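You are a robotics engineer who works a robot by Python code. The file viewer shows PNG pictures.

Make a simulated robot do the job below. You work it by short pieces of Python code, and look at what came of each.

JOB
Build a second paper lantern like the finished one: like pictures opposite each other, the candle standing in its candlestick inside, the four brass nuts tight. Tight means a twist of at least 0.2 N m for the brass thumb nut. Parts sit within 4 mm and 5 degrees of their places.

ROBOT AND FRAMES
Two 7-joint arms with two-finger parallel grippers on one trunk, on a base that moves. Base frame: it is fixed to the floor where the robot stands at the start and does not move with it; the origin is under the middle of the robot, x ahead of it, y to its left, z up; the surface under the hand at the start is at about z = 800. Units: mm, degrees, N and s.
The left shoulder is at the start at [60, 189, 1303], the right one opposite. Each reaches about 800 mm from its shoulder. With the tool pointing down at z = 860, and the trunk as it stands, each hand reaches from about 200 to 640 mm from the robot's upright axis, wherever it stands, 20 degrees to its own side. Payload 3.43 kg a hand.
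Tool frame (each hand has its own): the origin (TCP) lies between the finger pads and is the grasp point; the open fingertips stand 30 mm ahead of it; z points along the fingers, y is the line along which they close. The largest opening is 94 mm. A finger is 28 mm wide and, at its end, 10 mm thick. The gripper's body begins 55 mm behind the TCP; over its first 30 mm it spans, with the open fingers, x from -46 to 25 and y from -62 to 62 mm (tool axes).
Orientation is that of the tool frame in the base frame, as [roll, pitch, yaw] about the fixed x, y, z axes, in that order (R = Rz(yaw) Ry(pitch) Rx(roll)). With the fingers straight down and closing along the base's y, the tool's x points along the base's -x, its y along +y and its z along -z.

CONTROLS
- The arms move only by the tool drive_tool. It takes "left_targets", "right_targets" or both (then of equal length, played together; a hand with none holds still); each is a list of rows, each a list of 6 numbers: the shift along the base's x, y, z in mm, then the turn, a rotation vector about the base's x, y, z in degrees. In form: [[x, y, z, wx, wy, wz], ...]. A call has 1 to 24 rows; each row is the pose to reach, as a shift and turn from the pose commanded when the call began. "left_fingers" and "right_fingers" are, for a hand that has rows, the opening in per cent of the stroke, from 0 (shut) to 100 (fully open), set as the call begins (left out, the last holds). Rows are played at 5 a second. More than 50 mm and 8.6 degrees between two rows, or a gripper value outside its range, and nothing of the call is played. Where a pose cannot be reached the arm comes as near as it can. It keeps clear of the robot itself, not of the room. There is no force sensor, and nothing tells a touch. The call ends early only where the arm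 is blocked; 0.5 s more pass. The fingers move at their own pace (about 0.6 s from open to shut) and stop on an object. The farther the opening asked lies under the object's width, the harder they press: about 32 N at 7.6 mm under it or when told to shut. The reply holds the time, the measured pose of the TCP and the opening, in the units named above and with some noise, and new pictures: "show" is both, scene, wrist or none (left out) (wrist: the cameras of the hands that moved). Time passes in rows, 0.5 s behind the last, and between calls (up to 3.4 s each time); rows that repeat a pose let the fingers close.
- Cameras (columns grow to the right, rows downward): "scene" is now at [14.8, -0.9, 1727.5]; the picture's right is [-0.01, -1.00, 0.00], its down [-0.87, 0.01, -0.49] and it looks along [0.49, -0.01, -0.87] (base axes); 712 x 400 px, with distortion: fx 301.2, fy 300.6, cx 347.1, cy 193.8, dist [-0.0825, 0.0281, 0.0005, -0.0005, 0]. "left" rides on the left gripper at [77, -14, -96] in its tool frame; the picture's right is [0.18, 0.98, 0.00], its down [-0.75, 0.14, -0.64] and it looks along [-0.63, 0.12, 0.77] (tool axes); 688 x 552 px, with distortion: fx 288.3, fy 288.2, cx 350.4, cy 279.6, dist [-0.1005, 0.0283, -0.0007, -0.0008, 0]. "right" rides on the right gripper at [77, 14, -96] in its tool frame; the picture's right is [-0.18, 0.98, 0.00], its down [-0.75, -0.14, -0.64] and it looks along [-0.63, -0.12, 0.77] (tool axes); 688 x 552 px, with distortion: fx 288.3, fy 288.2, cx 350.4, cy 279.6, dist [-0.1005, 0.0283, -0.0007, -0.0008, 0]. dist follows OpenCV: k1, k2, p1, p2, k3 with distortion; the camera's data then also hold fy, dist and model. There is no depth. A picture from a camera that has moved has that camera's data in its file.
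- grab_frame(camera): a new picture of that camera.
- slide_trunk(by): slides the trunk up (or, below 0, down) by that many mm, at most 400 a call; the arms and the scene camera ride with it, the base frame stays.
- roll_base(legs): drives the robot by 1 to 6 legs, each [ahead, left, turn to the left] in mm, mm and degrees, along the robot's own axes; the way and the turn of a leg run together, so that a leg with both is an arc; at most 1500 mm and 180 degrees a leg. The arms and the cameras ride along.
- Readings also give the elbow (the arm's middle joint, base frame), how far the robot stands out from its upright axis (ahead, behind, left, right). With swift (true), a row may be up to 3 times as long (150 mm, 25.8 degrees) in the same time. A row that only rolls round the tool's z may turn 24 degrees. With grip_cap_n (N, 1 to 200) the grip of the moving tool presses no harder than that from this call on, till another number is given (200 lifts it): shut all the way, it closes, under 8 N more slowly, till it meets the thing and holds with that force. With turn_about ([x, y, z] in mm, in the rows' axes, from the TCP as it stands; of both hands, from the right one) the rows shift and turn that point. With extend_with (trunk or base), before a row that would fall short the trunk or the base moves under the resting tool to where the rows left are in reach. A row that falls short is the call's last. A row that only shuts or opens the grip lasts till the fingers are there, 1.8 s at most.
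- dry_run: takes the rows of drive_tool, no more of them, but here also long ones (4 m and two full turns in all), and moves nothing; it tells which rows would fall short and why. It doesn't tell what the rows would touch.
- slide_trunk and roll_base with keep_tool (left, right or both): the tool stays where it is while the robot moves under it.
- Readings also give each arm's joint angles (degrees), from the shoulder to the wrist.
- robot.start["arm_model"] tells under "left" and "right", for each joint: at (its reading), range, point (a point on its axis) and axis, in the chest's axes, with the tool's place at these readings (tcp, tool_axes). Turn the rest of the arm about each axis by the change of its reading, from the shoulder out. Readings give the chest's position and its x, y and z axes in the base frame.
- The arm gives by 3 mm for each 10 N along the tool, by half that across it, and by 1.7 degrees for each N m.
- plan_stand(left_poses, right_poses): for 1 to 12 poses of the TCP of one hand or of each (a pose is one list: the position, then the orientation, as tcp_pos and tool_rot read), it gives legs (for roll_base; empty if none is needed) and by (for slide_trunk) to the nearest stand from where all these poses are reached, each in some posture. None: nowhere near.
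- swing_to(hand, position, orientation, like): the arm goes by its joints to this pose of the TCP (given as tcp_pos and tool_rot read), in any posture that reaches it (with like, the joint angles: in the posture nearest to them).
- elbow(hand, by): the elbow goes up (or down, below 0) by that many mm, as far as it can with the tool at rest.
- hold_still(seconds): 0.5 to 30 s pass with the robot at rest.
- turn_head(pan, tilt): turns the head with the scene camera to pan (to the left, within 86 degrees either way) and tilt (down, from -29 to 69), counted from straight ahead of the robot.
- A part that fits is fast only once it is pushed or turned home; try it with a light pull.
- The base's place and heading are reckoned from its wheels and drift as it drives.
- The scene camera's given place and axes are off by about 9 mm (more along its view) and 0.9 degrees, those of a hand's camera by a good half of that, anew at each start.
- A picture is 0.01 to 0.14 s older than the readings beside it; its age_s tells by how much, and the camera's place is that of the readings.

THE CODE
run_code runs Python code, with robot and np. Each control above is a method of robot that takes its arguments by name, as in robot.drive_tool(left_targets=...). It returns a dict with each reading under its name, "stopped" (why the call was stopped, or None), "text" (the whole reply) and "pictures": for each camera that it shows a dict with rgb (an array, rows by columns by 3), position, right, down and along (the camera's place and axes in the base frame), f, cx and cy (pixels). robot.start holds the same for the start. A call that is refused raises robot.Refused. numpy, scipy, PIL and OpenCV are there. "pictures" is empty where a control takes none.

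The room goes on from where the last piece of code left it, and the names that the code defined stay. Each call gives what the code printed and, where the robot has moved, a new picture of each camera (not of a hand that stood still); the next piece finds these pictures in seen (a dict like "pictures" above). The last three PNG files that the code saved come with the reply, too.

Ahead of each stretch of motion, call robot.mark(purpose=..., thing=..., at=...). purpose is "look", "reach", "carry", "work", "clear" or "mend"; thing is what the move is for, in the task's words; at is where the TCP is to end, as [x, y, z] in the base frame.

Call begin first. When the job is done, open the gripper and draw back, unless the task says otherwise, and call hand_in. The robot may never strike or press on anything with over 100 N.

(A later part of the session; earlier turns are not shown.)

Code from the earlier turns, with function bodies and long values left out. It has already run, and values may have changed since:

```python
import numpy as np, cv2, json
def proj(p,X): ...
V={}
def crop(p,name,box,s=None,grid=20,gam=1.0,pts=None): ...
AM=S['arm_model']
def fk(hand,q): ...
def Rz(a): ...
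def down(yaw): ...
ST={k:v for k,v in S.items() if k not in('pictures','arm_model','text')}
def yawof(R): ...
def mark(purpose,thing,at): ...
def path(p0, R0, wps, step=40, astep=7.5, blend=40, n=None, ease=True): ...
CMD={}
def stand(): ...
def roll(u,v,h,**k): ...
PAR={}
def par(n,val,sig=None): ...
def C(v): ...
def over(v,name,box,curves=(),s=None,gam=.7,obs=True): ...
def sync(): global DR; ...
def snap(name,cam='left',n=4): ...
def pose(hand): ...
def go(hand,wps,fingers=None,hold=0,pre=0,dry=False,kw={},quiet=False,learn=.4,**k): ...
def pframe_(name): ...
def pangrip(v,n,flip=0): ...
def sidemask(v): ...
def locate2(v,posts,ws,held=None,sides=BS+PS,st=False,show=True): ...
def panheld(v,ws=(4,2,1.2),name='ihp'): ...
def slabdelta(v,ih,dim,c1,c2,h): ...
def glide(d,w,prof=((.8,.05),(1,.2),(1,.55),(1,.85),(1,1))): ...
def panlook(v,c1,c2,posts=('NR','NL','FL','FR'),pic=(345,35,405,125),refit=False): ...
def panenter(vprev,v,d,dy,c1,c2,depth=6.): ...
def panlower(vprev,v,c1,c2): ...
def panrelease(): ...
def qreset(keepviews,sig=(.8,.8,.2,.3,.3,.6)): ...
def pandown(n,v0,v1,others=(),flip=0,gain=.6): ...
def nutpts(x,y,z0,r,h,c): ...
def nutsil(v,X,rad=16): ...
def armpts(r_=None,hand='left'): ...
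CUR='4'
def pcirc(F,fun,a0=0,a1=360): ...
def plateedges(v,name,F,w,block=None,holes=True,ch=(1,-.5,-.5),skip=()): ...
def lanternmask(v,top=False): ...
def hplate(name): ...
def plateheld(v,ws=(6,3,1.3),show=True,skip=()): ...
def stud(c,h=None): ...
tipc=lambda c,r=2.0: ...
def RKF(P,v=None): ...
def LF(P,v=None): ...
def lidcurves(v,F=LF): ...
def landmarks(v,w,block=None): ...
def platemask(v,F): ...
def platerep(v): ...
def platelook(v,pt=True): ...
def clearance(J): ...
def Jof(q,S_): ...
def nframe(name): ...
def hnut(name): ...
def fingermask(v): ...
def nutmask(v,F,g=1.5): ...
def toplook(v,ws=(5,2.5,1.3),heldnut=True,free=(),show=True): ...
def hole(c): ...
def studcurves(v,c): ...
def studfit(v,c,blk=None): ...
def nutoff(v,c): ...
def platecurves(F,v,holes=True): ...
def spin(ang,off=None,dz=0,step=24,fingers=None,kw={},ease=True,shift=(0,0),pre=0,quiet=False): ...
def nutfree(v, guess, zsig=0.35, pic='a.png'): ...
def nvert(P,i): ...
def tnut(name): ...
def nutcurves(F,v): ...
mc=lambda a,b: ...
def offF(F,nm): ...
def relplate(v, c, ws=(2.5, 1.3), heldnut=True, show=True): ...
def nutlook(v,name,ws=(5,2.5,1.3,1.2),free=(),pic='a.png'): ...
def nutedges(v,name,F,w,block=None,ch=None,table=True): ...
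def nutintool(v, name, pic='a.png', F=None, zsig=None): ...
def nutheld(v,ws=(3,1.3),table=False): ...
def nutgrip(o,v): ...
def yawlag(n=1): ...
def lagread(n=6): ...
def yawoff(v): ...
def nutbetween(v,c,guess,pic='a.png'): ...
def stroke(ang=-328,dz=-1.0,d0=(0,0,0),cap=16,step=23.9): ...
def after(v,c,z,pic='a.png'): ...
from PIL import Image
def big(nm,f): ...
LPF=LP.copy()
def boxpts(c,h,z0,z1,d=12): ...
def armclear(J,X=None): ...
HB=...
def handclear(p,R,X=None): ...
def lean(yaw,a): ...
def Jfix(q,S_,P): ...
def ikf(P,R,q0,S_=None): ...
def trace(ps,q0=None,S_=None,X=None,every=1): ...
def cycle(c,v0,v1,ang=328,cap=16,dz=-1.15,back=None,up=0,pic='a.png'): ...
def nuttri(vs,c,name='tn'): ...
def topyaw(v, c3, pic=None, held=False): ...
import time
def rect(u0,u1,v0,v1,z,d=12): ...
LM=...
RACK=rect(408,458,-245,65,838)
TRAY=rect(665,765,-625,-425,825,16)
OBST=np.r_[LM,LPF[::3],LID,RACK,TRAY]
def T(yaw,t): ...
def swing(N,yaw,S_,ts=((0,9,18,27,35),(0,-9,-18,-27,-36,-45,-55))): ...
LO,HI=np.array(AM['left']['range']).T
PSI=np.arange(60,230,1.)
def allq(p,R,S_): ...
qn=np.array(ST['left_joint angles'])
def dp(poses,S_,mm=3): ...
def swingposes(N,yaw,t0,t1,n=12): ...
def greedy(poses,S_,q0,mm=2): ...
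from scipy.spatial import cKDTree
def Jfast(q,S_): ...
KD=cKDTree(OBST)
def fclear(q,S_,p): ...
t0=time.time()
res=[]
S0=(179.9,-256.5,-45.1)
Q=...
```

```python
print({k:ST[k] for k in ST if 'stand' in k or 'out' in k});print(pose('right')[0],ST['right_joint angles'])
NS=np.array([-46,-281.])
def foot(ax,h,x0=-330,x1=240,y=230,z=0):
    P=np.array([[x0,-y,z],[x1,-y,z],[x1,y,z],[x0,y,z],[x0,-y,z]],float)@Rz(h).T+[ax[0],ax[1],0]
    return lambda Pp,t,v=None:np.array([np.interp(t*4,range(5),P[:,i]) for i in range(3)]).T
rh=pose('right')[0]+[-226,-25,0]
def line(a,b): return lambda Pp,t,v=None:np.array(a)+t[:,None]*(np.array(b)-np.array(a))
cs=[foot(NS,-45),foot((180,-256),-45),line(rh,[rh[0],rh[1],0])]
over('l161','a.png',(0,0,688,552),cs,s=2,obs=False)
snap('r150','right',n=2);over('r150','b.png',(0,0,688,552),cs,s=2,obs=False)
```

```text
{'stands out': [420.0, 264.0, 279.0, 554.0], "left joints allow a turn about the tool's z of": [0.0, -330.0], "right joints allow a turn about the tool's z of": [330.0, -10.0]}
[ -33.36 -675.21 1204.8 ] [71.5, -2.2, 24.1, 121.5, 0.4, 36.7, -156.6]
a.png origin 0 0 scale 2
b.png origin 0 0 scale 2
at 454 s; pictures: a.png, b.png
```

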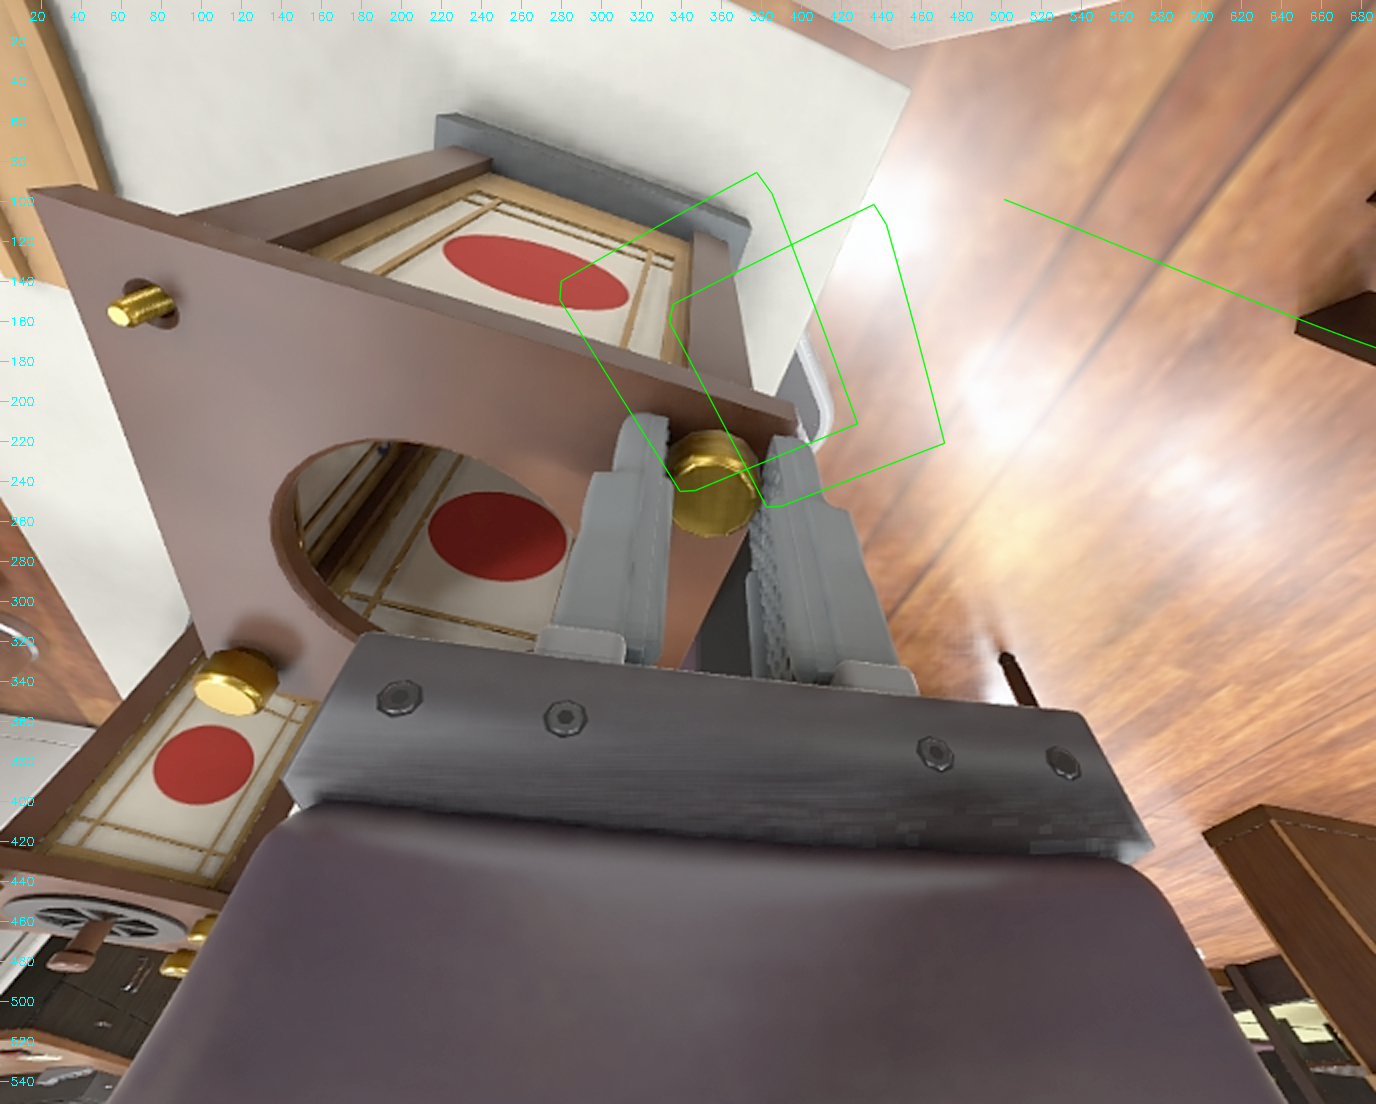

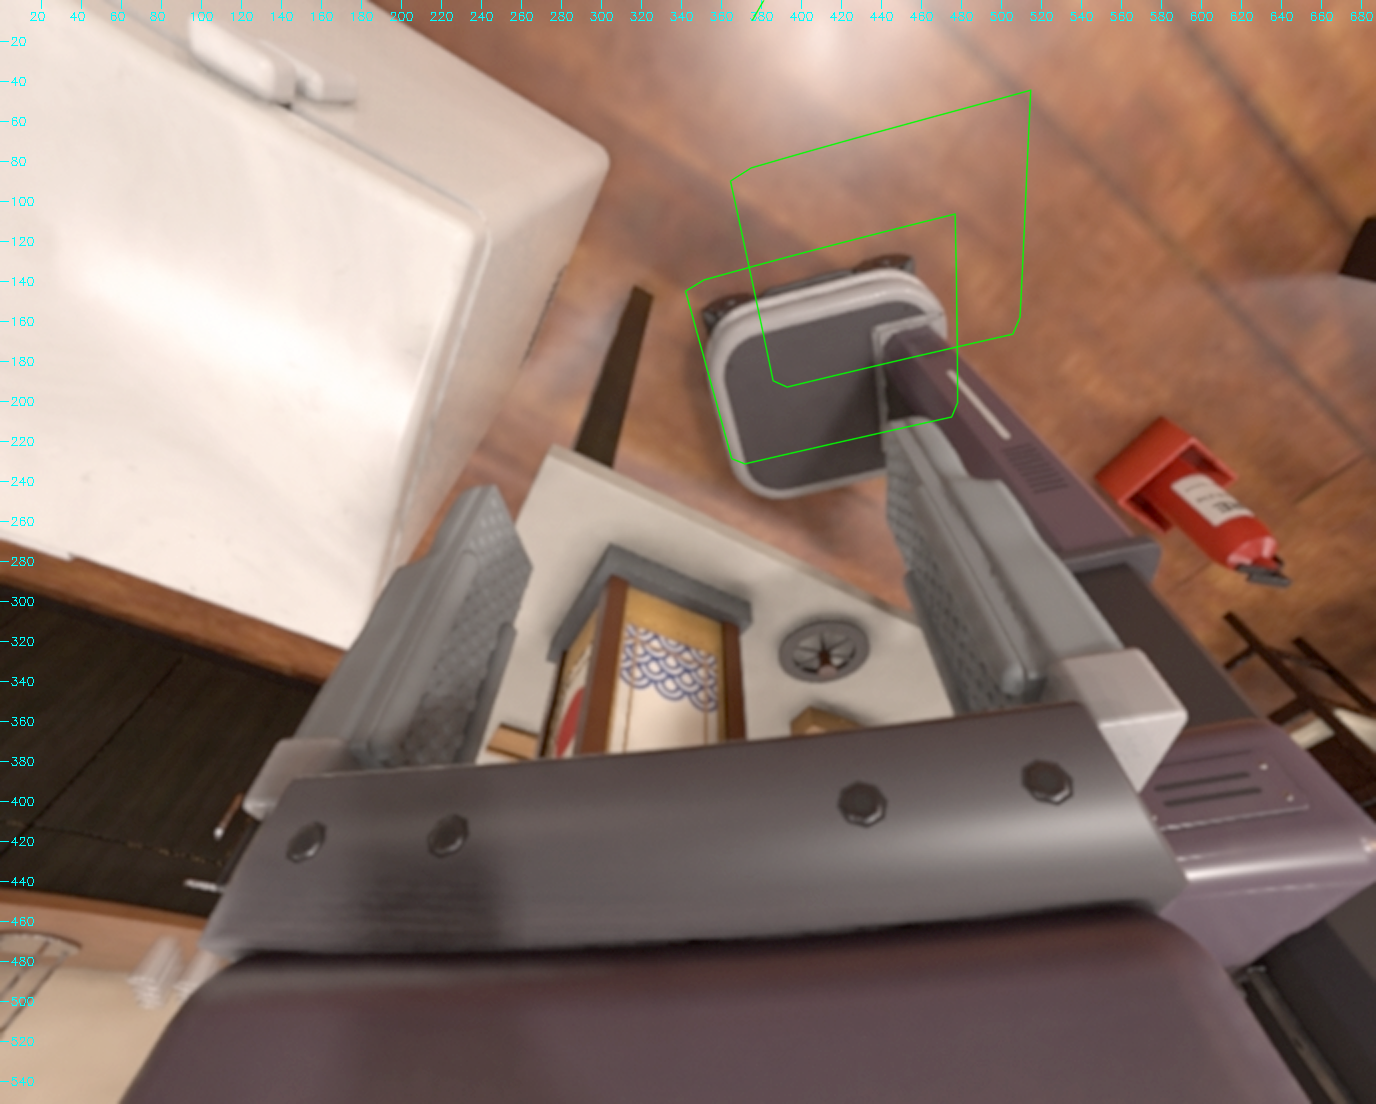

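```python
OB2=np.r_[LM,LPF[::3],RACK,TRAY];KD=cKDTree(OB2)
HB['cam']=([40,-45,-125],[112,15,-82])
def lowest(p,R): return {k:round(float(min((p+R@np.array([x,y,z]))[2] for x in(a[0],b[0]) for y in(a[1],b[1]) for z in(a[2],b[2]))-799.8)) for k,(a,b) in HB.items() if k!='fing'}
for Lx in((130,-190),(125,-205)):
  ax=np.array(Lx)-(Rz(-45)@[58.3,188.8,0])[:2];print('axis',ax)
  for cz in(1200,1250,1310):
    S_=(*ax,-45,cz);print('chest',cz)
    for nm,P,yw in(('A',(273.7,-40.2,834),46),('lid',(302.8,-301,850),-30),('NL',(300.5,-448.5,1152),105),('lidtop',(370.7,-518.6,1150),-30),('FR',(440.6,-588.8,1152),110),('FL',(441,-449,1113),-40),('NR',(300,-589,1113),-60)):
        Q,m=allq(np.array(P,float),down(yw),S_);print('  ',nm,len(Q),np.round(m.max()) if len(Q) else None,end='')
    print()
    for nm,N,t in(('pick1',(434,-390),42),):
        yw=np.degrees(np.arctan2(N[1]-Lx[1],N[0]-Lx[0]))-5;R=T(yw,t);p=np.r_[N,806]-R@[0,0,28];Q,m=allq(p,R,S_);print('  ',nm,round(yw),len(Q),np.round(Q[m.argmax()]),handclear(p,R,OB2),lowest(p,R))
    for r_ in(230,250,270):
        yw=-25;N=np.array(Lx)+r_*np.array([np.cos(np.radians(yw)),np.sin(np.radians(yw))]);ps=swingposes(N,yw,42,-45,11)
        for (p,R) in(ps[0],ps[-1]):
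            Q,m=allq(p,R,S_);k=np.abs(Q[:,4])<20;Q=Q[k];m=m[k]
            print('     ',r_,np.round(N),len(Q),np.round(Q[m.argmax()]) if len(Q) else None,min(handclear(p,R,OB2).values()),round(fclear(Q[m.argmax()],S_,p)) if len(Q) else None,end='')
        print()
```

```text
axis [ -44.73 -282.28]
chest 1200
   A 32 38.0   lid 32 38.0   NL 6 6.0   lidtop 0 None   FR 0 None   FL 6 5.0   NR 4 2.0
   pick1 -38 30 [ 15.  50.  49. 102.  -7. -63.  -4.] {'fing': 0, 'body': 13, 'back': 31, 'cam': 71} {'body': 51, 'back': 60, 'cam': 13}
      230 [ 338. -287.] 17 [ 20.  49.  69. 108.   0. -88.   0.] 44 105      230 [ 338. -287.] 2 [20. 78. -3. 95.  0. 54.  0.] 23 47
      250 [ 357. -296.] 22 [ 20.  50.  64. 109.   0. -85.   0.] 32 101      250 [ 357. -296.] 0 None 23 None
      270 [ 375. -304.] 27 [ 20.  49.  61. 109.   0. -81.   0.] 24 100      270 [ 375. -304.] 0 None 23 None
chest 1250
   A 31 38.0   lid 31 42.0   NL 14 10.0   lidtop 7 7.0   FR 0 None   FL 16 14.0   NR 12 10.0
   pick1 -38 29 [ 15.  63.  45.  95.  -6. -65.  -4.] {'fing': 0, 'body': 13, 'back': 31, 'cam': 71} {'body': 51, 'back': 60, 'cam': 13}
      230 [ 338. -287.] 17 [ 20.  63.  66.  98.   0. -88.   0.] 44 105      230 [ 338. -287.] 1 [20. 84.  4. 83.  0. 54.  0.] 23 47
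      250 [ 357. -296.] 21 [ 20.  61.  64.  97.   0. -84.   0.] 32 103      250 [ 357. -296.] 0 None 23 None
      270 [ 375. -304.] 26 [ 20.  61.  60.  98.   0. -81.   0.] 24 100      270 [ 375. -304.] 0 None 23 None
chest 1310
   A 28 38.0   lid 29 48.0   NL 18 10.0   lidtop 17 17.0   FR 3 1.0   FL 24 23.0   NR 21 19.0
   pick1 -38 29 [ 15.  76.  42.  84.  -6. -64.  -4.] {'fing': 0, 'body': 13, 'back': 31, 'cam': 71} {'body': 51, 'back': 60, 'cam': 13}
      230 [ 338. -287.] 20 [ 20.  76.  63.  84.   0. -85.   0.] 44 110      230 [ 338. -287.] 0 None 23 None
      250 [ 357. -296.] 24 [ 20.  75.  60.  85.   0. -82.   0.] 32 106      250 [ 357. -296.] 0 None 23 None
      270 [ 375. -304.] 29 [ 20.  74.  57.  85.   0. -79.   0.] 24 103      270 [ 375. -304.] 0 None 23 None
axis [ -49.73 -297.28]
chest 1200
   A 31 36.0   lid 33 37.0   NL 9 7.0   lidtop 0 None   FR 0 None   FL 8 6.0   NR 4 3.0
   pick1 -36 31 [ 18.  51.  48. 103.  -7. -64.  -4.] {'fing': 0, 'body': 11, 'back': 28, 'cam': 67} {'body': 51, 'back': 60, 'cam': 13}
      230 [ 333. -302.] 17 [ 20.  49.  69. 108.   0. -88.   0.] 53 91      230 [ 333. -302.] 2 [20. 78. -3. 95.  0. 54.  0.] 18 31
      250 [ 352. -311.] 22 [ 20.  50.  64. 109.   0. -85.   0.] 44 87      250 [ 352. -311.] 0 None 18 None
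      270 [ 370. -319.] 27 [ 20.  49.  61. 109.   0. -81.   0.] 39 86      270 [ 370. -319.] 0 None 13 None
chest 1250
   A 31 36.0   lid 31 42.0   NL 13 13.0   lidtop 9 8.0   FR 0 None   FL 17 15.0   NR 14 12.0
   pick1 -36 29 [ 18.  64.  44.  96.  -6. -66.  -4.] {'fing': 0, 'body': 11, 'back': 28, 'cam': 67} {'body': 51, 'back': 60, 'cam': 13}
      230 [ 333. -302.] 17 [ 20.  63.  66.  98.   0. -88.   0.] 53 91      230 [ 333. -302.] 1 [20. 84.  4. 83.  0. 54.  0.] 18 31
      250 [ 352. -311.] 21 [ 20.  61.  64.  97.   0. -84.   0.] 44 89      250 [ 352. -311.] 0 None 18 None
      270 [ 370. -319.] 26 [ 20.  61.  60.  98.   0. -81.   0.] 39 86      270 [ 370. -319.] 0 None 13 None
chest 1310
   A 28 36.0   lid 30 49.0   NL 19 13.0   lidtop 19 18.0   FR 5 3.0   FL 26 24.0   NR 21 20.0
   pick1 -36 29 [ 18.  77.  41.  85.  -6. -65.  -4.] {'fing': 0, 'body': 11, 'back': 28, 'cam': 67} {'body': 51, 'back': 60, 'cam': 13}
      230 [ 333. -302.] 20 [ 20.  76.  63.  84.   0. -85.   0.] 53 95      230 [ 333. -302.] 0 None 18 None
      250 [ 352. -311.] 24 [ 20.  75.  60.  85.   0. -82.   0.] 44 92      250 [ 352. -311.] 0 None 18 None
      270 [ 370. -319.] 29 [ 20.  74.  57.  85.   0. -79.   0.] 39 89      270 [ 370. -319.] 0 None 13 None
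at 454 s; pictures: none, as the robot has not moved
```

```python
print([k for k in V if k[0]!='l']);print(V['s120'].keys())
snap('s161','scene',n=6)
p,R=pose('left')
def boxcurves(p,R,a,b):
    c=np.array([[x,y,z] for x in(a[0],b[0]) for y in(a[1],b[1]) for z in(a[2],b[2])])@R.T+p
    return [line(c[i],c[j]) for i in range(8) for j in range(i+1,8) if bin(i^j).count('1')==1]
uv=np.ravel(proj(C('s161'),p+R@[80,-15,-99]));print(uv)
over('s161','a.png',(uv[0]-45,uv[1]-45,uv[0]+45,uv[1]+55),boxcurves(p,R,*HB['cam']),s=9,obs=False)
p,R=pose('right');uv=np.ravel(proj(C('s161'),p+R@[80,15,-99]));print(uv)
st=robot.start['pictures']['scene']['rgb'] if 'pictures' in robot.start else None
Image.fromarray(st).resize((1424,800),Image.BICUBIC).save('b.png')
```

```text
['s0', 'r0', 's1', 'r1', 's2', 'r2', 's4', 'r4', 's33', 's34', 's44', 's53', 's99', 's120', 'r150']
dict_keys(['position', 'right', 'down', 'along', 'f', 'cx', 'cy', 'fy', 'dist', 'model', 'age_s', 'rgb', 'cam', 'ST', 'R0'])
[430.82 165.11]
a.png origin 386 120 scale 9
[691.51 268.44]
at 454 s; pictures: a.png, b.png
```

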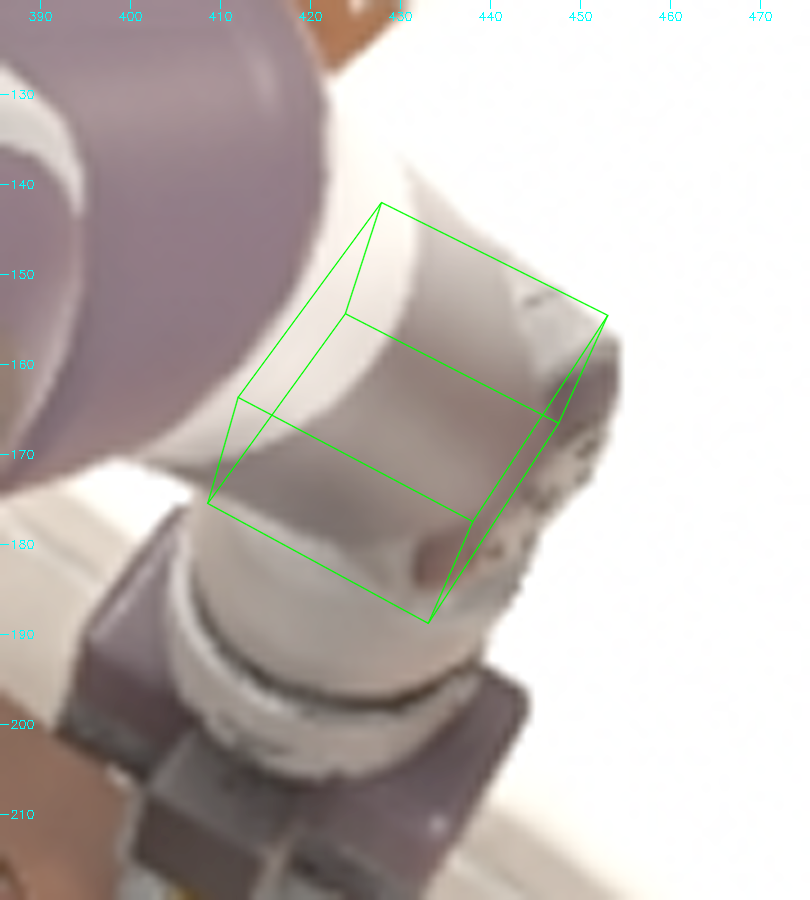

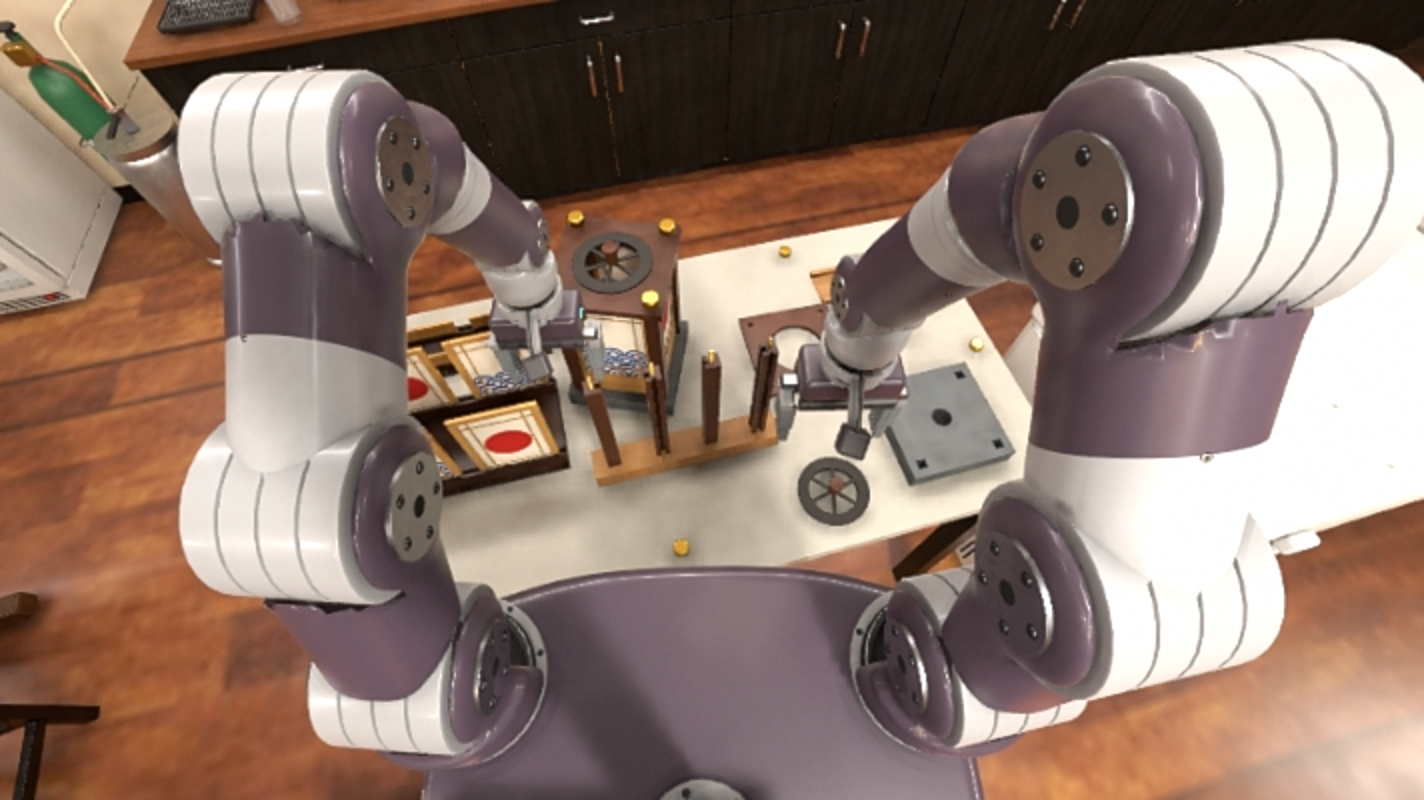

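```python
S0_=V['s0']['ST'];keep=ST
from scipy.spatial.transform import Rotation as Rot
pb=np.array(S0_['right_tcp_pos']);Rb=Rot.from_euler('xyz',S0_['right_tool_rot'],degrees=True).as_matrix()
Rc=np.array([[-.18,.98,0],[-.75,-.14,-.64],[-.63,-.12,.77]]).T
cam=V['s0'];im=cam['rgb']
def pj(X):
    Y=(X-np.array(cam['position']))@np.array([cam['right'],cam['down'],cam['along']]).T
    return cv2.projectPoints(Y,np.zeros(3),np.zeros(3),np.array([[cam['f'],0,cam['cx']],[0,cam['fy'],cam['cy']],[0,0,1.]]),np.array(cam['dist'],float))[0][:,0]
c=np.array([[x,y,z] for x in(-13,13) for y in(-13,13) for z in(-22,0)])@Rc.T+[77,14,-96]
uv=pj(c@Rb.T+pb);tips=pj(np.array([[x,y,30] for x in(-14,14) for y in(-47,47)]+[[25,y,z] for y in(-62,62) for z in(-55,-85)])@Rb.T+pb)
crop(cam,'a.png',(380,160,470,245),s=10,gam=.7,pts=np.r_[uv,tips])
```

```text
a.png origin 380 160 scale 10
at 454 s; pictures: a.png
```

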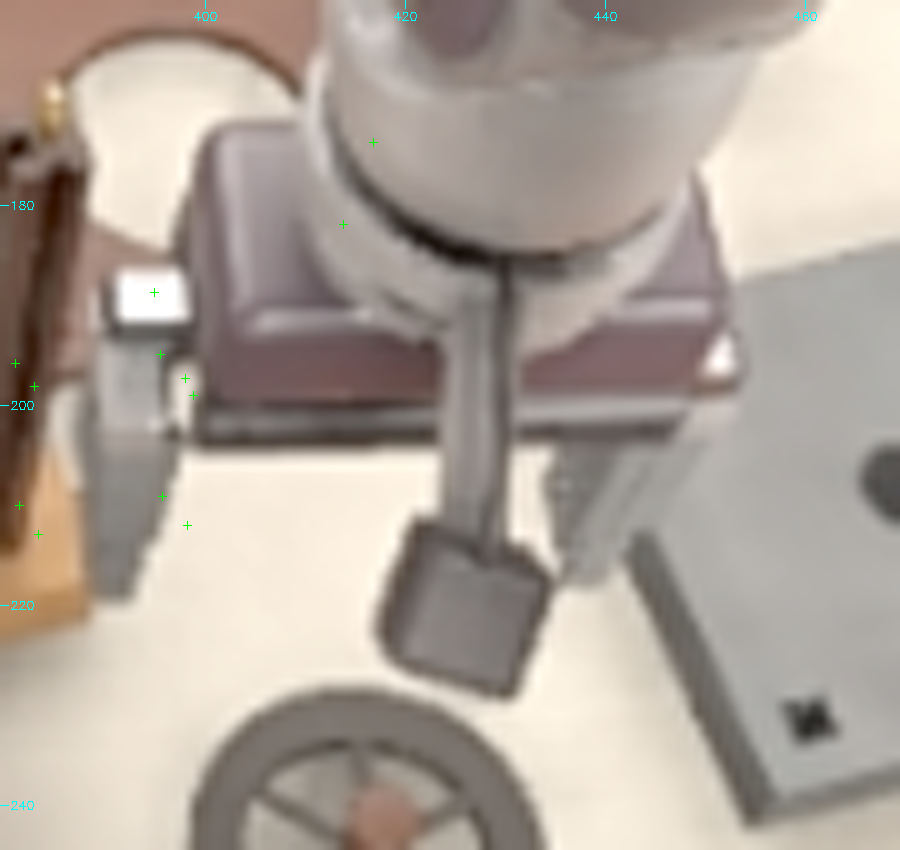

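```python
HB['cam']=([55,-35,-122],[104,5,-90])
p0,R0=CMD['left'];mark('clear','brass thumb nut',p0+[0,0,55])
try: spin(130,fingers=50,pre=1,dz=55)
except robot.Refused as ex:
    print('refused',ex);spin(130,fingers=50,pre=1,dz=55,kw=dict(swift=True))
snap('l162',n=4)
mark('reach','brass thumb nut',[273.7,-40.2,834])
roll(-45,-282,-45)
par('st_5',PAR['st_'+CUR].copy(),[6,6,.8]);CUR='5';sync()
print(stand(),pose('left')[0],ST['left_joint angles'])
snap('s163','scene',n=6);snap('l163',n=4)
```

```text
refused row 2 steps farther than a row can; nothing moved
Traceback (most recent call last):
  File "code175", line 12, in spin
    pp,RR=pose('left')
          ~~~~^^^^^^^^
  File "code25", line 8, in pose
    if hand not in CP: readcam(hand)
                       ~~~~~~~^^^^^^
  File "code18", line 11, in readcam
    p=robot.grab_frame(camera=hand)['pictures'][hand];CP[hand]=tool_from_cam(p,hand)
                                                               ~~~~~~~~~~~~~^^^^^^^^
  File "code18", line 9, in tool_from_cam
    R=Rc(p)@MT[hand][1].T;return np.array(p['position'])-R@MT[hand][0],R
      ~~^^^
TypeError: 'numpy.ndarray' object is not callable
at 456 s; pictures: scene, left
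```

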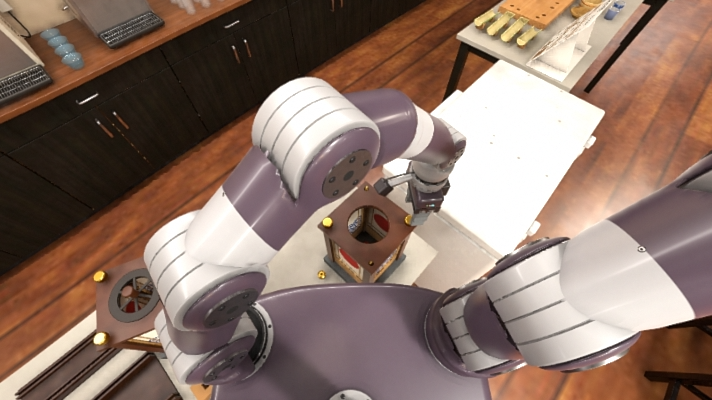

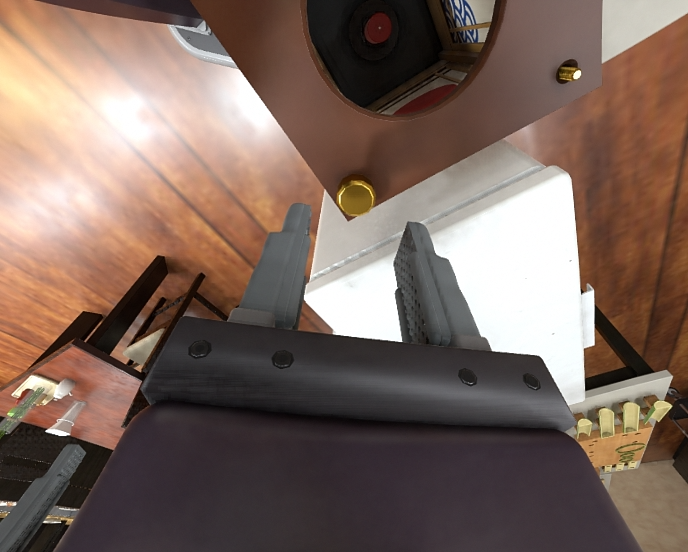

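```python
def Rc(p): return np.array([p['right'],p['down'],p['along']],float).T
import dis,types
mine=set('keep cam im c uv tips pb Rb T line foot rect lean swing dp big S S0 S0_ NS LO HI PSI KD Q m RC PC PH LID RACK TRAY F res time ndi trace st rh ax Lx N ps yw U pj LM HB OBST OB2 LPF t_ t0 qn a b a2 hc ims ims2 sN w1 w2 w3 w4 w5 q q0 q1 q2 e o R p P J cz cs c2 f r ls nm az w r_ S_ ta tb Rg S4 S4b greedy allq Jfast fclear lowest boxcurves boxpts'.split())
def gl(co):
    s={i.argval for i in dis.get_instructions(co) if i.opname=='LOAD_GLOBAL'}
    for k in co.co_consts:
        if isinstance(k,types.CodeType): s|=gl(k)
    return s
for n,fn in list(globals().items()):
    if isinstance(fn,types.FunctionType) and fn.__code__.co_filename.startswith('code') and int(fn.__code__.co_filename[4:])<190:
        s=gl(fn.__code__)&mine
        if s: print(n,fn.__code__.co_filename,s)
print(pose('left')[0],yawof(pose('left')[1]),CMD['left'][0],ST['left_joint angles'])
```

```text
[ 298.48 -587.75 1169.1 ] -131.72618235646814 [ 299.62 -589.17 1168.69] [-52.7, 25.5, 22.1, 86.4, -0.4, 45.8, -33.6]
at 456 s; pictures: none, as the robot has not moved
```

```python
snap('l162',n=6);cs=toplook('l162',heldnut=False);topyaw('l162',[300.25,-588.9,1079])
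mark('reach','brass thumb nut',[273.7,-40.2,834])
roll(-45,-282,-45)
par('st_5',PAR['st_'+CUR].copy(),[6,6,.8]);CUR='5';sync()
print(stand(),pose('left')[0],ST['left_joint angles'])
snap('s163','scene',n=6);snap('l163',n=4)
```

```text
l162 62 mad 0.18 [ 0.81  0.11  0.9  -0.   -0.08 -0.04] [('top:cn', 0.9)]
l162 top yaw 24.9 best [25.    9.95  0.38  1.  ] contrast 0.037
leg [-140.8, -177.2, 0.13]
stand [ -43.4  -279.57  -45.03]
left t=458.6 pos [  77.76 -615.4  1169.78] yaw -131.84 zaxis [ 0.29 -0.09] w 47.1 q [-52.7, 25.3, 22.2, 86.5, -0.4, 45.7, -33.8] chest z 1312.6
(np.float64(-44.06708702650175), np.float64(-279.50551126061765), np.float64(-44.965197657740624)) [  77.46 -615.21 1169.78] [-52.7, 25.3, 22.2, 86.5, -0.4, 45.7, -33.8]
at 459 s; pictures: scene, right, left
```

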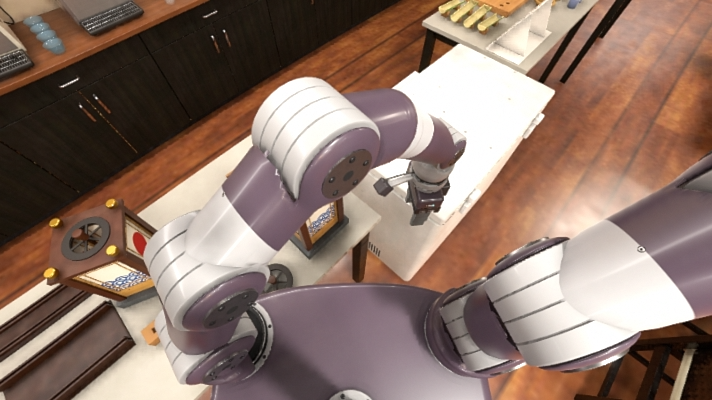

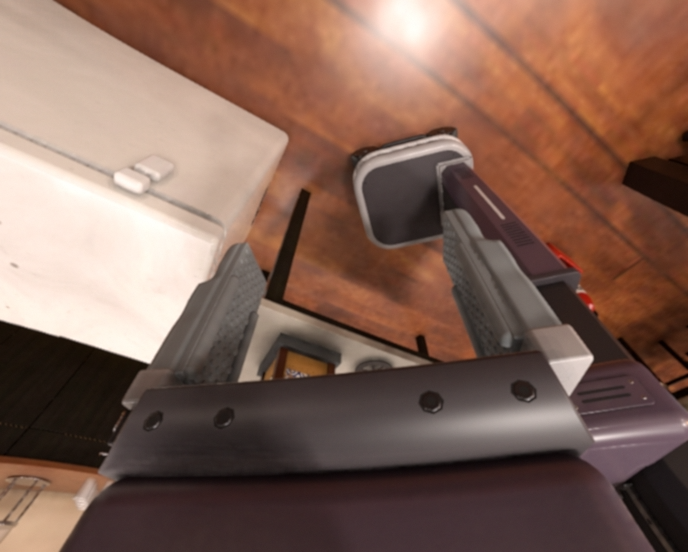

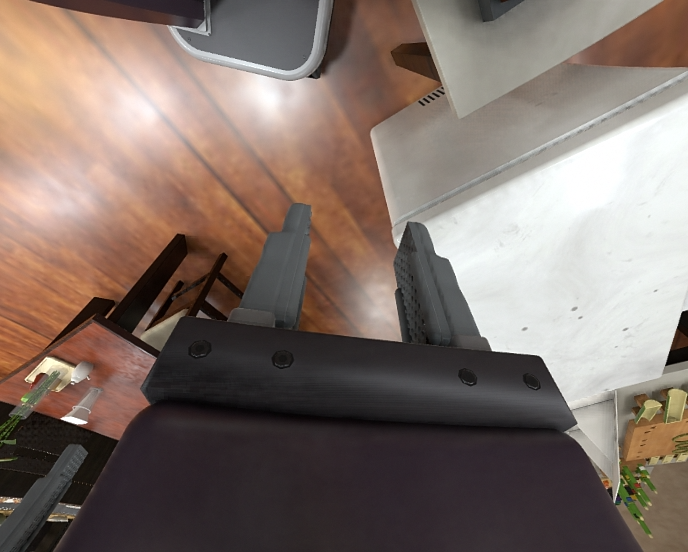

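```python
def SS(): s=stand();return (s[0],s[1],s[2],ST['chest position'][2])
def tr(ps,S_=None,X=None,q0=None,every=1):
    global KD
    S_=S_ or SS();X=OBST if X is None else X;KD=cKDTree(X);q=np.array(ST['left_joint angles']) if q0 is None else q0
    for i,(p,R) in enumerate(ps):
        Q,m=allq(p,R,S_)
        if not len(Q): print(i,np.round(p),'NO IK');continue
        q=Q[((Q-q)**2).sum(1).argmin()]
        if i%every==0 or i==len(ps)-1: print(i,np.round(p),np.round(q),'arm',round(fclear(q,S_,p)),handclear(p,R,X),lowest(p,R) if p[2]<880 else '')
    return q
p0,R0=CMD['left'];PA=np.array([273.7,-40.2,870])
wps=[([250,-420,1160],down(-85)),([355,-220,1080],down(-35)),([300,-70,925],down(10)),(PA,down(21))]
ps=path(p0,R0,wps,step=46,astep=8.3,blend=80);print(len(ps));tr(ps);go('left',wps,step=46,astep=8.3,blend=80,dry=True)
```

```text
21
0 [  93. -597. 1169.] [-50.  22.  25.  89.  -0.  44. -32.] arm 304 {'fing': 157, 'body': 184, 'back': 203, 'cam': 215} 
1 [ 122. -565. 1167.] [-46.  15.  28.  96.  -0.  40. -28.] arm 287 {'fing': 128, 'body': 161, 'back': 188, 'cam': 196} 
2 [ 151. -532. 1166.] [-42.  11.  29. 104.  -0.  36. -25.] arm 275 {'fing': 102, 'body': 149, 'back': 179, 'cam': 184} 
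3 [ 180. -500. 1164.] [-36.   6.  31. 110.  -0.  33. -23.] arm 260 {'fing': 78, 'body': 132, 'back': 162, 'cam': 179} 
4 [ 208. -467. 1162.] [-30.   3.  32. 116.  -0.  30. -22.] arm 246 {'fing': 49, 'body': 120, 'back': 156, 'cam': 171} 
5 [ 234. -435. 1158.] [-22.   0.  32. 121.  -0.  27. -21.] arm 236 {'fing': 32, 'body': 115, 'back': 150, 'cam': 169} 
6 [ 256. -403. 1151.] [-15.  -2.  34. 124.  -0.  24. -21.] arm 227 {'fing': 34, 'body': 108, 'back': 143, 'cam': 173} 
7 [ 276. -371. 1140.] [ -7.  -4.  37. 126.  -0.  21. -21.] arm 221 {'fing': 55, 'body': 100, 'back': 133, 'cam': 180} 
8 [ 292. -340. 1128.] [  2.  -4.  39. 128.  -0.  17. -22.] arm 219 {'fing': 67, 'body': 94, 'back': 126, 'cam': 186} 
9 [ 309. -308. 1115.] [ 11.  -4.  42. 127.  -0.  14. -23.] arm 222 {'fing': 86, 'body': 92, 'back': 122, 'cam': 194} 
10 [ 325. -277. 1103.] [ 20.  -1.  44. 127.  -0.  11. -24.] arm 230 {'fing': 114, 'body': 104, 'back': 129, 'cam': 205} 
11 [ 338. -246. 1088.] [ 29.   2.  45. 125.  -0.   8. -25.] arm 239 {'fing': 141, 'body': 124, 'back': 144, 'cam': 217} 
12 [ 344. -217. 1069.] [ 37.   5.  47. 124.  -0.   4. -26.] arm 249 {'fing': 168, 'body': 144, 'back': 162, 'cam': 229} 
13 [ 342. -189. 1047.] [ 44.   8.  51. 121.  -0.   0. -25.] arm 231 {'fing': 157, 'body': 127, 'back': 142, 'cam': 240} 
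14 [ 334. -163. 1021.] [ 52.  12.  55. 118.   0.  -5. -25.] arm 210 {'fing': 158, 'body': 122, 'back': 127, 'cam': 240} 
15 [ 324. -136.  994.] [ 60.  17.  59. 113.   0.  -9. -25.] arm 195 {'fing': 140, 'body': 133, 'back': 131, 'cam': 246} 
16 [ 315. -110.  967.] [ 68.  22.  62. 108.   0. -12. -25.] arm 186 {'fing': 126, 'body': 153, 'back': 147, 'cam': 254} 
17 [305. -84. 939.] [ 75.  29.  63. 103.   0. -14. -25.] arm 184 {'fing': 111, 'body': 164, 'back': 158, 'cam': 246} 
18 [292. -61. 909.] [ 83.  36.  63.  97.   0. -16. -25.] arm 190 {'fing': 101, 'body': 138, 'back': 162, 'cam': 228} 
19 [280. -47. 882.] [ 88.  42.  63.  92.   0. -17. -25.] arm 199 {'fing': 102, 'body': 119, 'back': 149, 'cam': 216} 
20 [274. -40. 870.] [ 91.  44.  64.  89.   0. -17. -25.] arm 204 {'fing': 105, 'body': 111, 'back': 140, 'cam': 212} {'body': 125, 'back': 160, 'cam': 160}
every row is in reach 21
at 459 s; pictures: scene
```

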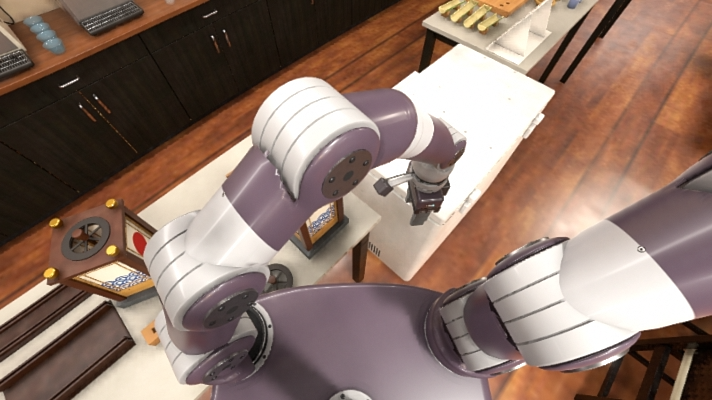

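```python
go('left',wps,step=46,astep=8.3,blend=80)
snap('l164',n=6);o,Rg=nutintool('l164','nA')
```

```text
left t=463.9 pos [273.83 -41.59 870.36] yaw 20.89 zaxis [0.36 0.07] w 47.1 q [91.8, 43.1, 65.4, 88.7, -0.3, -17.5, -25.5] chest z 1311.2
   off cmd [ 0.13 -1.39  0.36] [ 0.06 -0.36 -0.11]
l164 nA [276.26 -39.3   -9.41] nd [12.98 13.2   2.25] tool [274.45 -41.65 870.64] read z 870.36 in tool [-2.11  1.63 70.85] flat off -0.2
a.png origin 316 173 scale 9
at 464 s; pictures: scene, left, a.png
```

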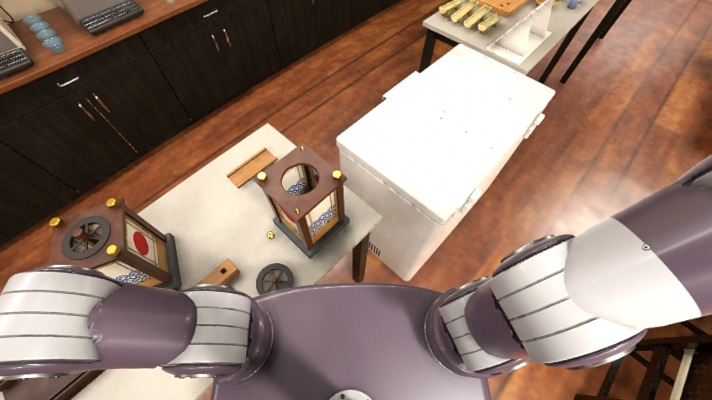

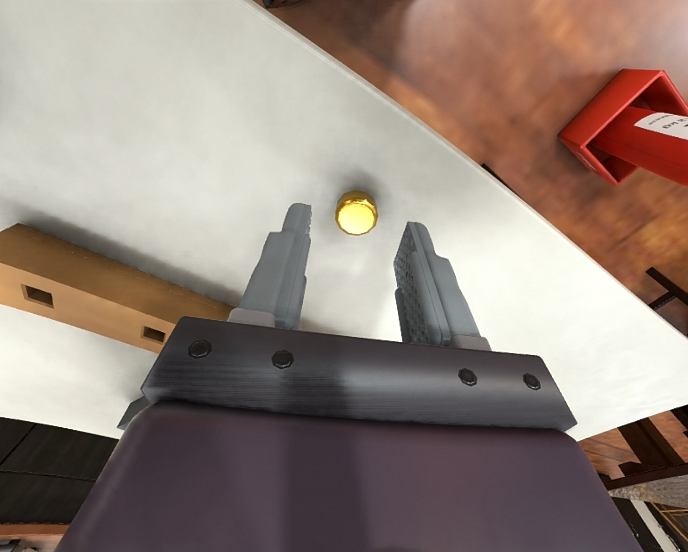

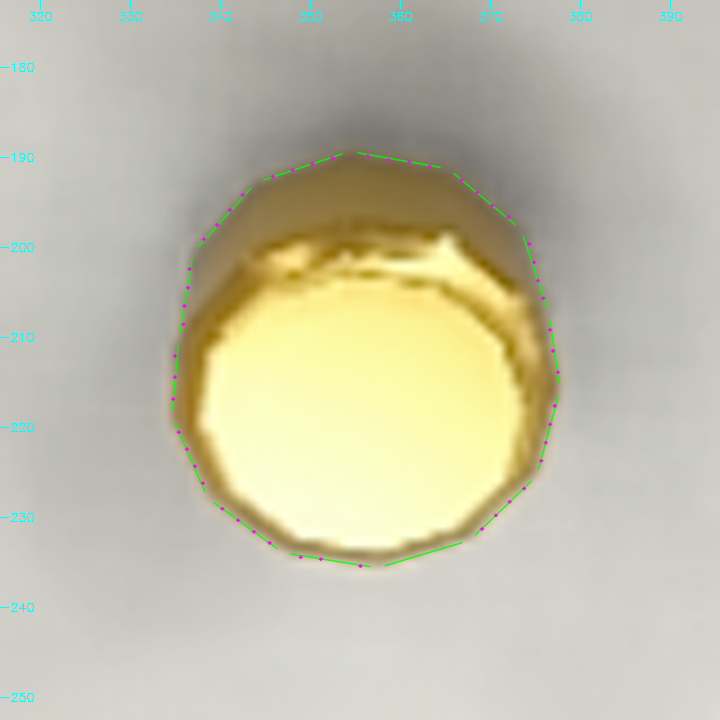

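```python
snap('s164','scene',n=8)
glide(Rg@[.6*o[0],.6*o[1],o[2]-34.3],np.zeros(3))
snap('l165',n=6);o,Rg=nutintool('l165','nA')
```

```text
l165 nA [275.1  -40.29  -8.9 ] nd [12.83 13.02  2.25] tool [274.64 -39.34 832.35] read z 832.41 in tool [ 0.04 -0.92 32.56] flat off 0.1
a.png origin 313 205 scale 9
at 465 s; pictures: scene, left, a.png
```

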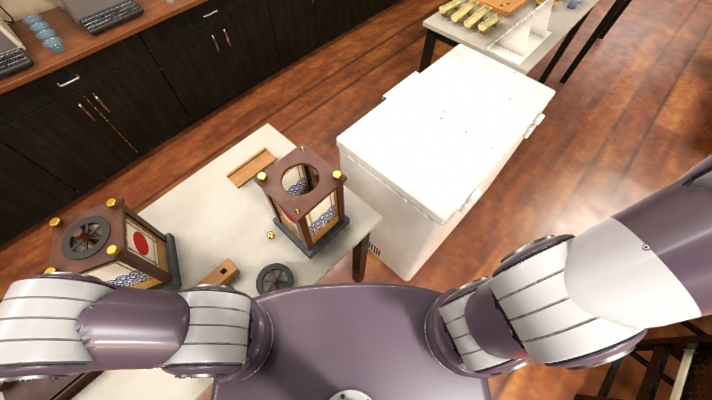

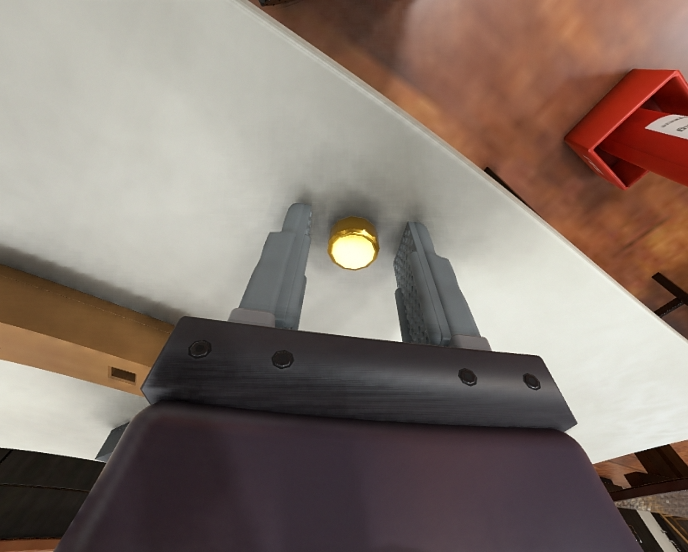

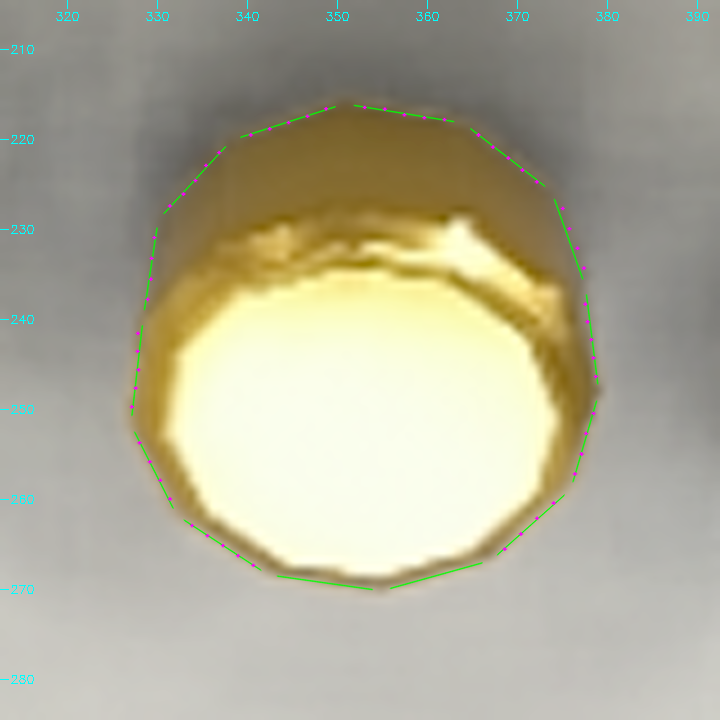

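```python
nutgrip(o,'l166')
p0,R0=CMD['left'];sN=PAR['sNL'];PH=np.r_[sN,1089+27+32.6]
wps=[(p0+[8,-6,70],down(28)),([365,-190,1070],down(60)),([335,-345,1158],down(88)),(PH,down(106))]
ps=path(p0,R0,wps,step=46,astep=8.3,blend=70);print(len(ps));tr(ps,every=2);go('left',wps,step=46,astep=8.3,blend=70,dry=True)
```

```text
width 24.6
ihn [ 0.23  0.2  32.56  0.19 -0.   -0.  ]
b.png origin 315 195 scale 9
15
0 [278. -41. 857.] [ 90.  47.  64.  86.  -0. -17. -21.] arm 199 {'fing': 100, 'body': 98, 'back': 126, 'cam': 200} {'body': 113, 'back': 147, 'cam': 147}
2 [297. -70. 932.] [ 80.  31.  61. 103.   0. -15.  -2.] arm 190 {'fing': 98, 'body': 147, 'back': 145, 'cam': 230} 
4 [ 328. -124.  994.] [ 63.  19.  55. 115.   0.  -9.  28.] arm 190 {'fing': 132, 'body': 122, 'back': 121, 'cam': 208} 
6 [ 353. -180. 1054.] [ 47.   8.  49. 120.  -0.   3.  55.] arm 224 {'fing': 159, 'body': 128, 'back': 138, 'cam': 158} 
8 [ 354. -248. 1103.] [ 30.   1.  42. 124.  -0.  13.  86.] arm 251 {'fing': 155, 'body': 159, 'back': 162, 'cam': 130} 
10 [ 339. -323. 1143.] [ 12.  -2.  36. 123.  -0.  23. 117.] arm 241 {'fing': 95, 'body': 134, 'back': 151, 'cam': 136} 
12 [ 316. -403. 1153.] [ -4.   2.  33. 117.  -0.  28. 148.] arm 227 {'fing': 30, 'body': 110, 'back': 145, 'cam': 145} 
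14 [ 301. -448. 1149.] [-12.   7.  32. 111.  -0.  30. 163.] arm 221 {'fing': 21, 'body': 106, 'back': 141, 'cam': 144} 
every row is in reach 15
at 467 s; pictures: scene, left, b.png
```

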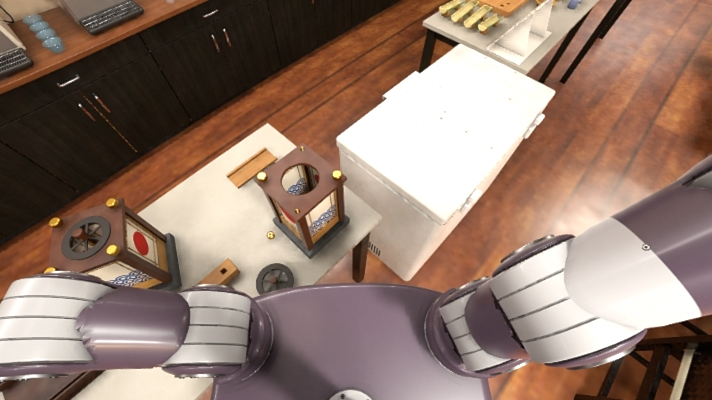

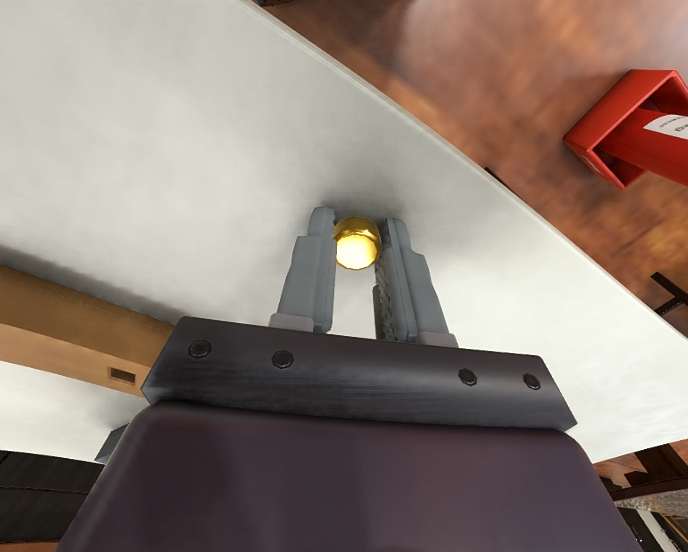

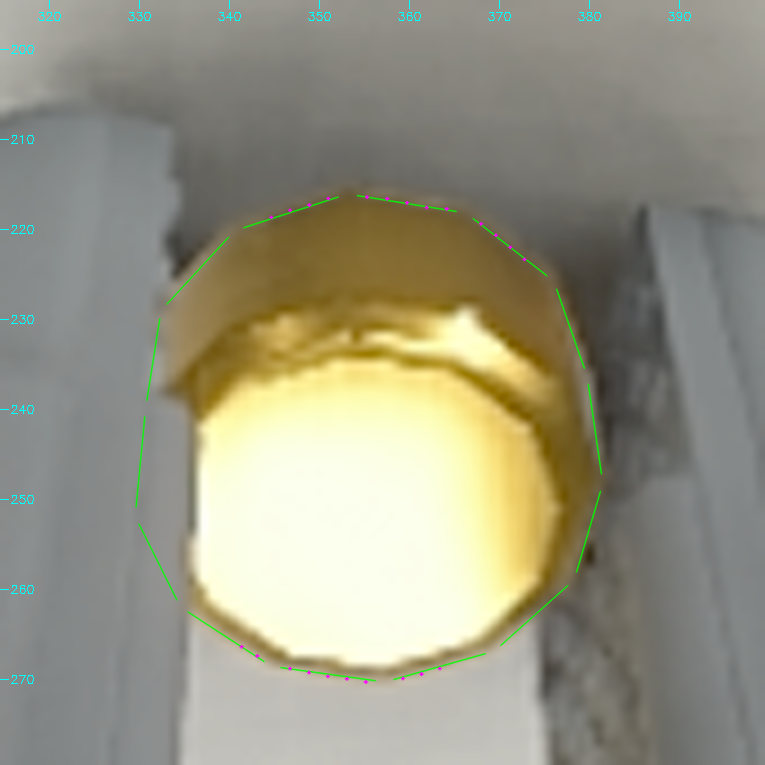

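```python
mark('carry','brass thumb nut',np.r_[sN,1079+4.3+32.6])
go('left',wps,step=44,astep=8.3,blend=70)
snap('l167',n=8);cs=toplook('l167',ws=(8,5,2.5,1.3));c2=nutheld('l167',ws=(2,1.3));e=nutoff('l167','NL')
uv=np.ravel(proj(C('l167'),np.r_[sN,1088.8]));print(uv,PAR['v_l167'])
over('l167','a.png',(0,0,688,400),cs,s=2)
over('l167','b.png',(310,175,400,280),c2+list(studcurves('l167','NL').values()),s=8)
```

```text
left t=471.0 pos [ 300.22 -447.88 1150.3 ] yaw 105.85 zaxis [-0.14 -0.09] w 24.6 q [-12.3, 7.4, 29.4, 113.5, 0.4, 29.7, 162.8] chest z 1310.1
   off cmd [-0.45  0.55  1.7 ] [-0.09  0.14 -0.15]
l167 61 mad 0.16 [ 0.95 -1.89  0.88 -0.03 -0.05 -0.07] [('top:cn', 1.2)]
ihn [ 0.51  0.04 32.56 -0.11 -0.   -0.  ]
nut off stud [ 1.08 -1.81] above plate 39.61 tilt [0.01 0.12]
[354.31 210.32] [ 0.95 -1.89  0.88 -0.03 -0.05 -0.07]
a.png origin 0 0 scale 2
b.png origin 310 175 scale 8
at 471 s; pictures: scene, left, a.png, b.png
```

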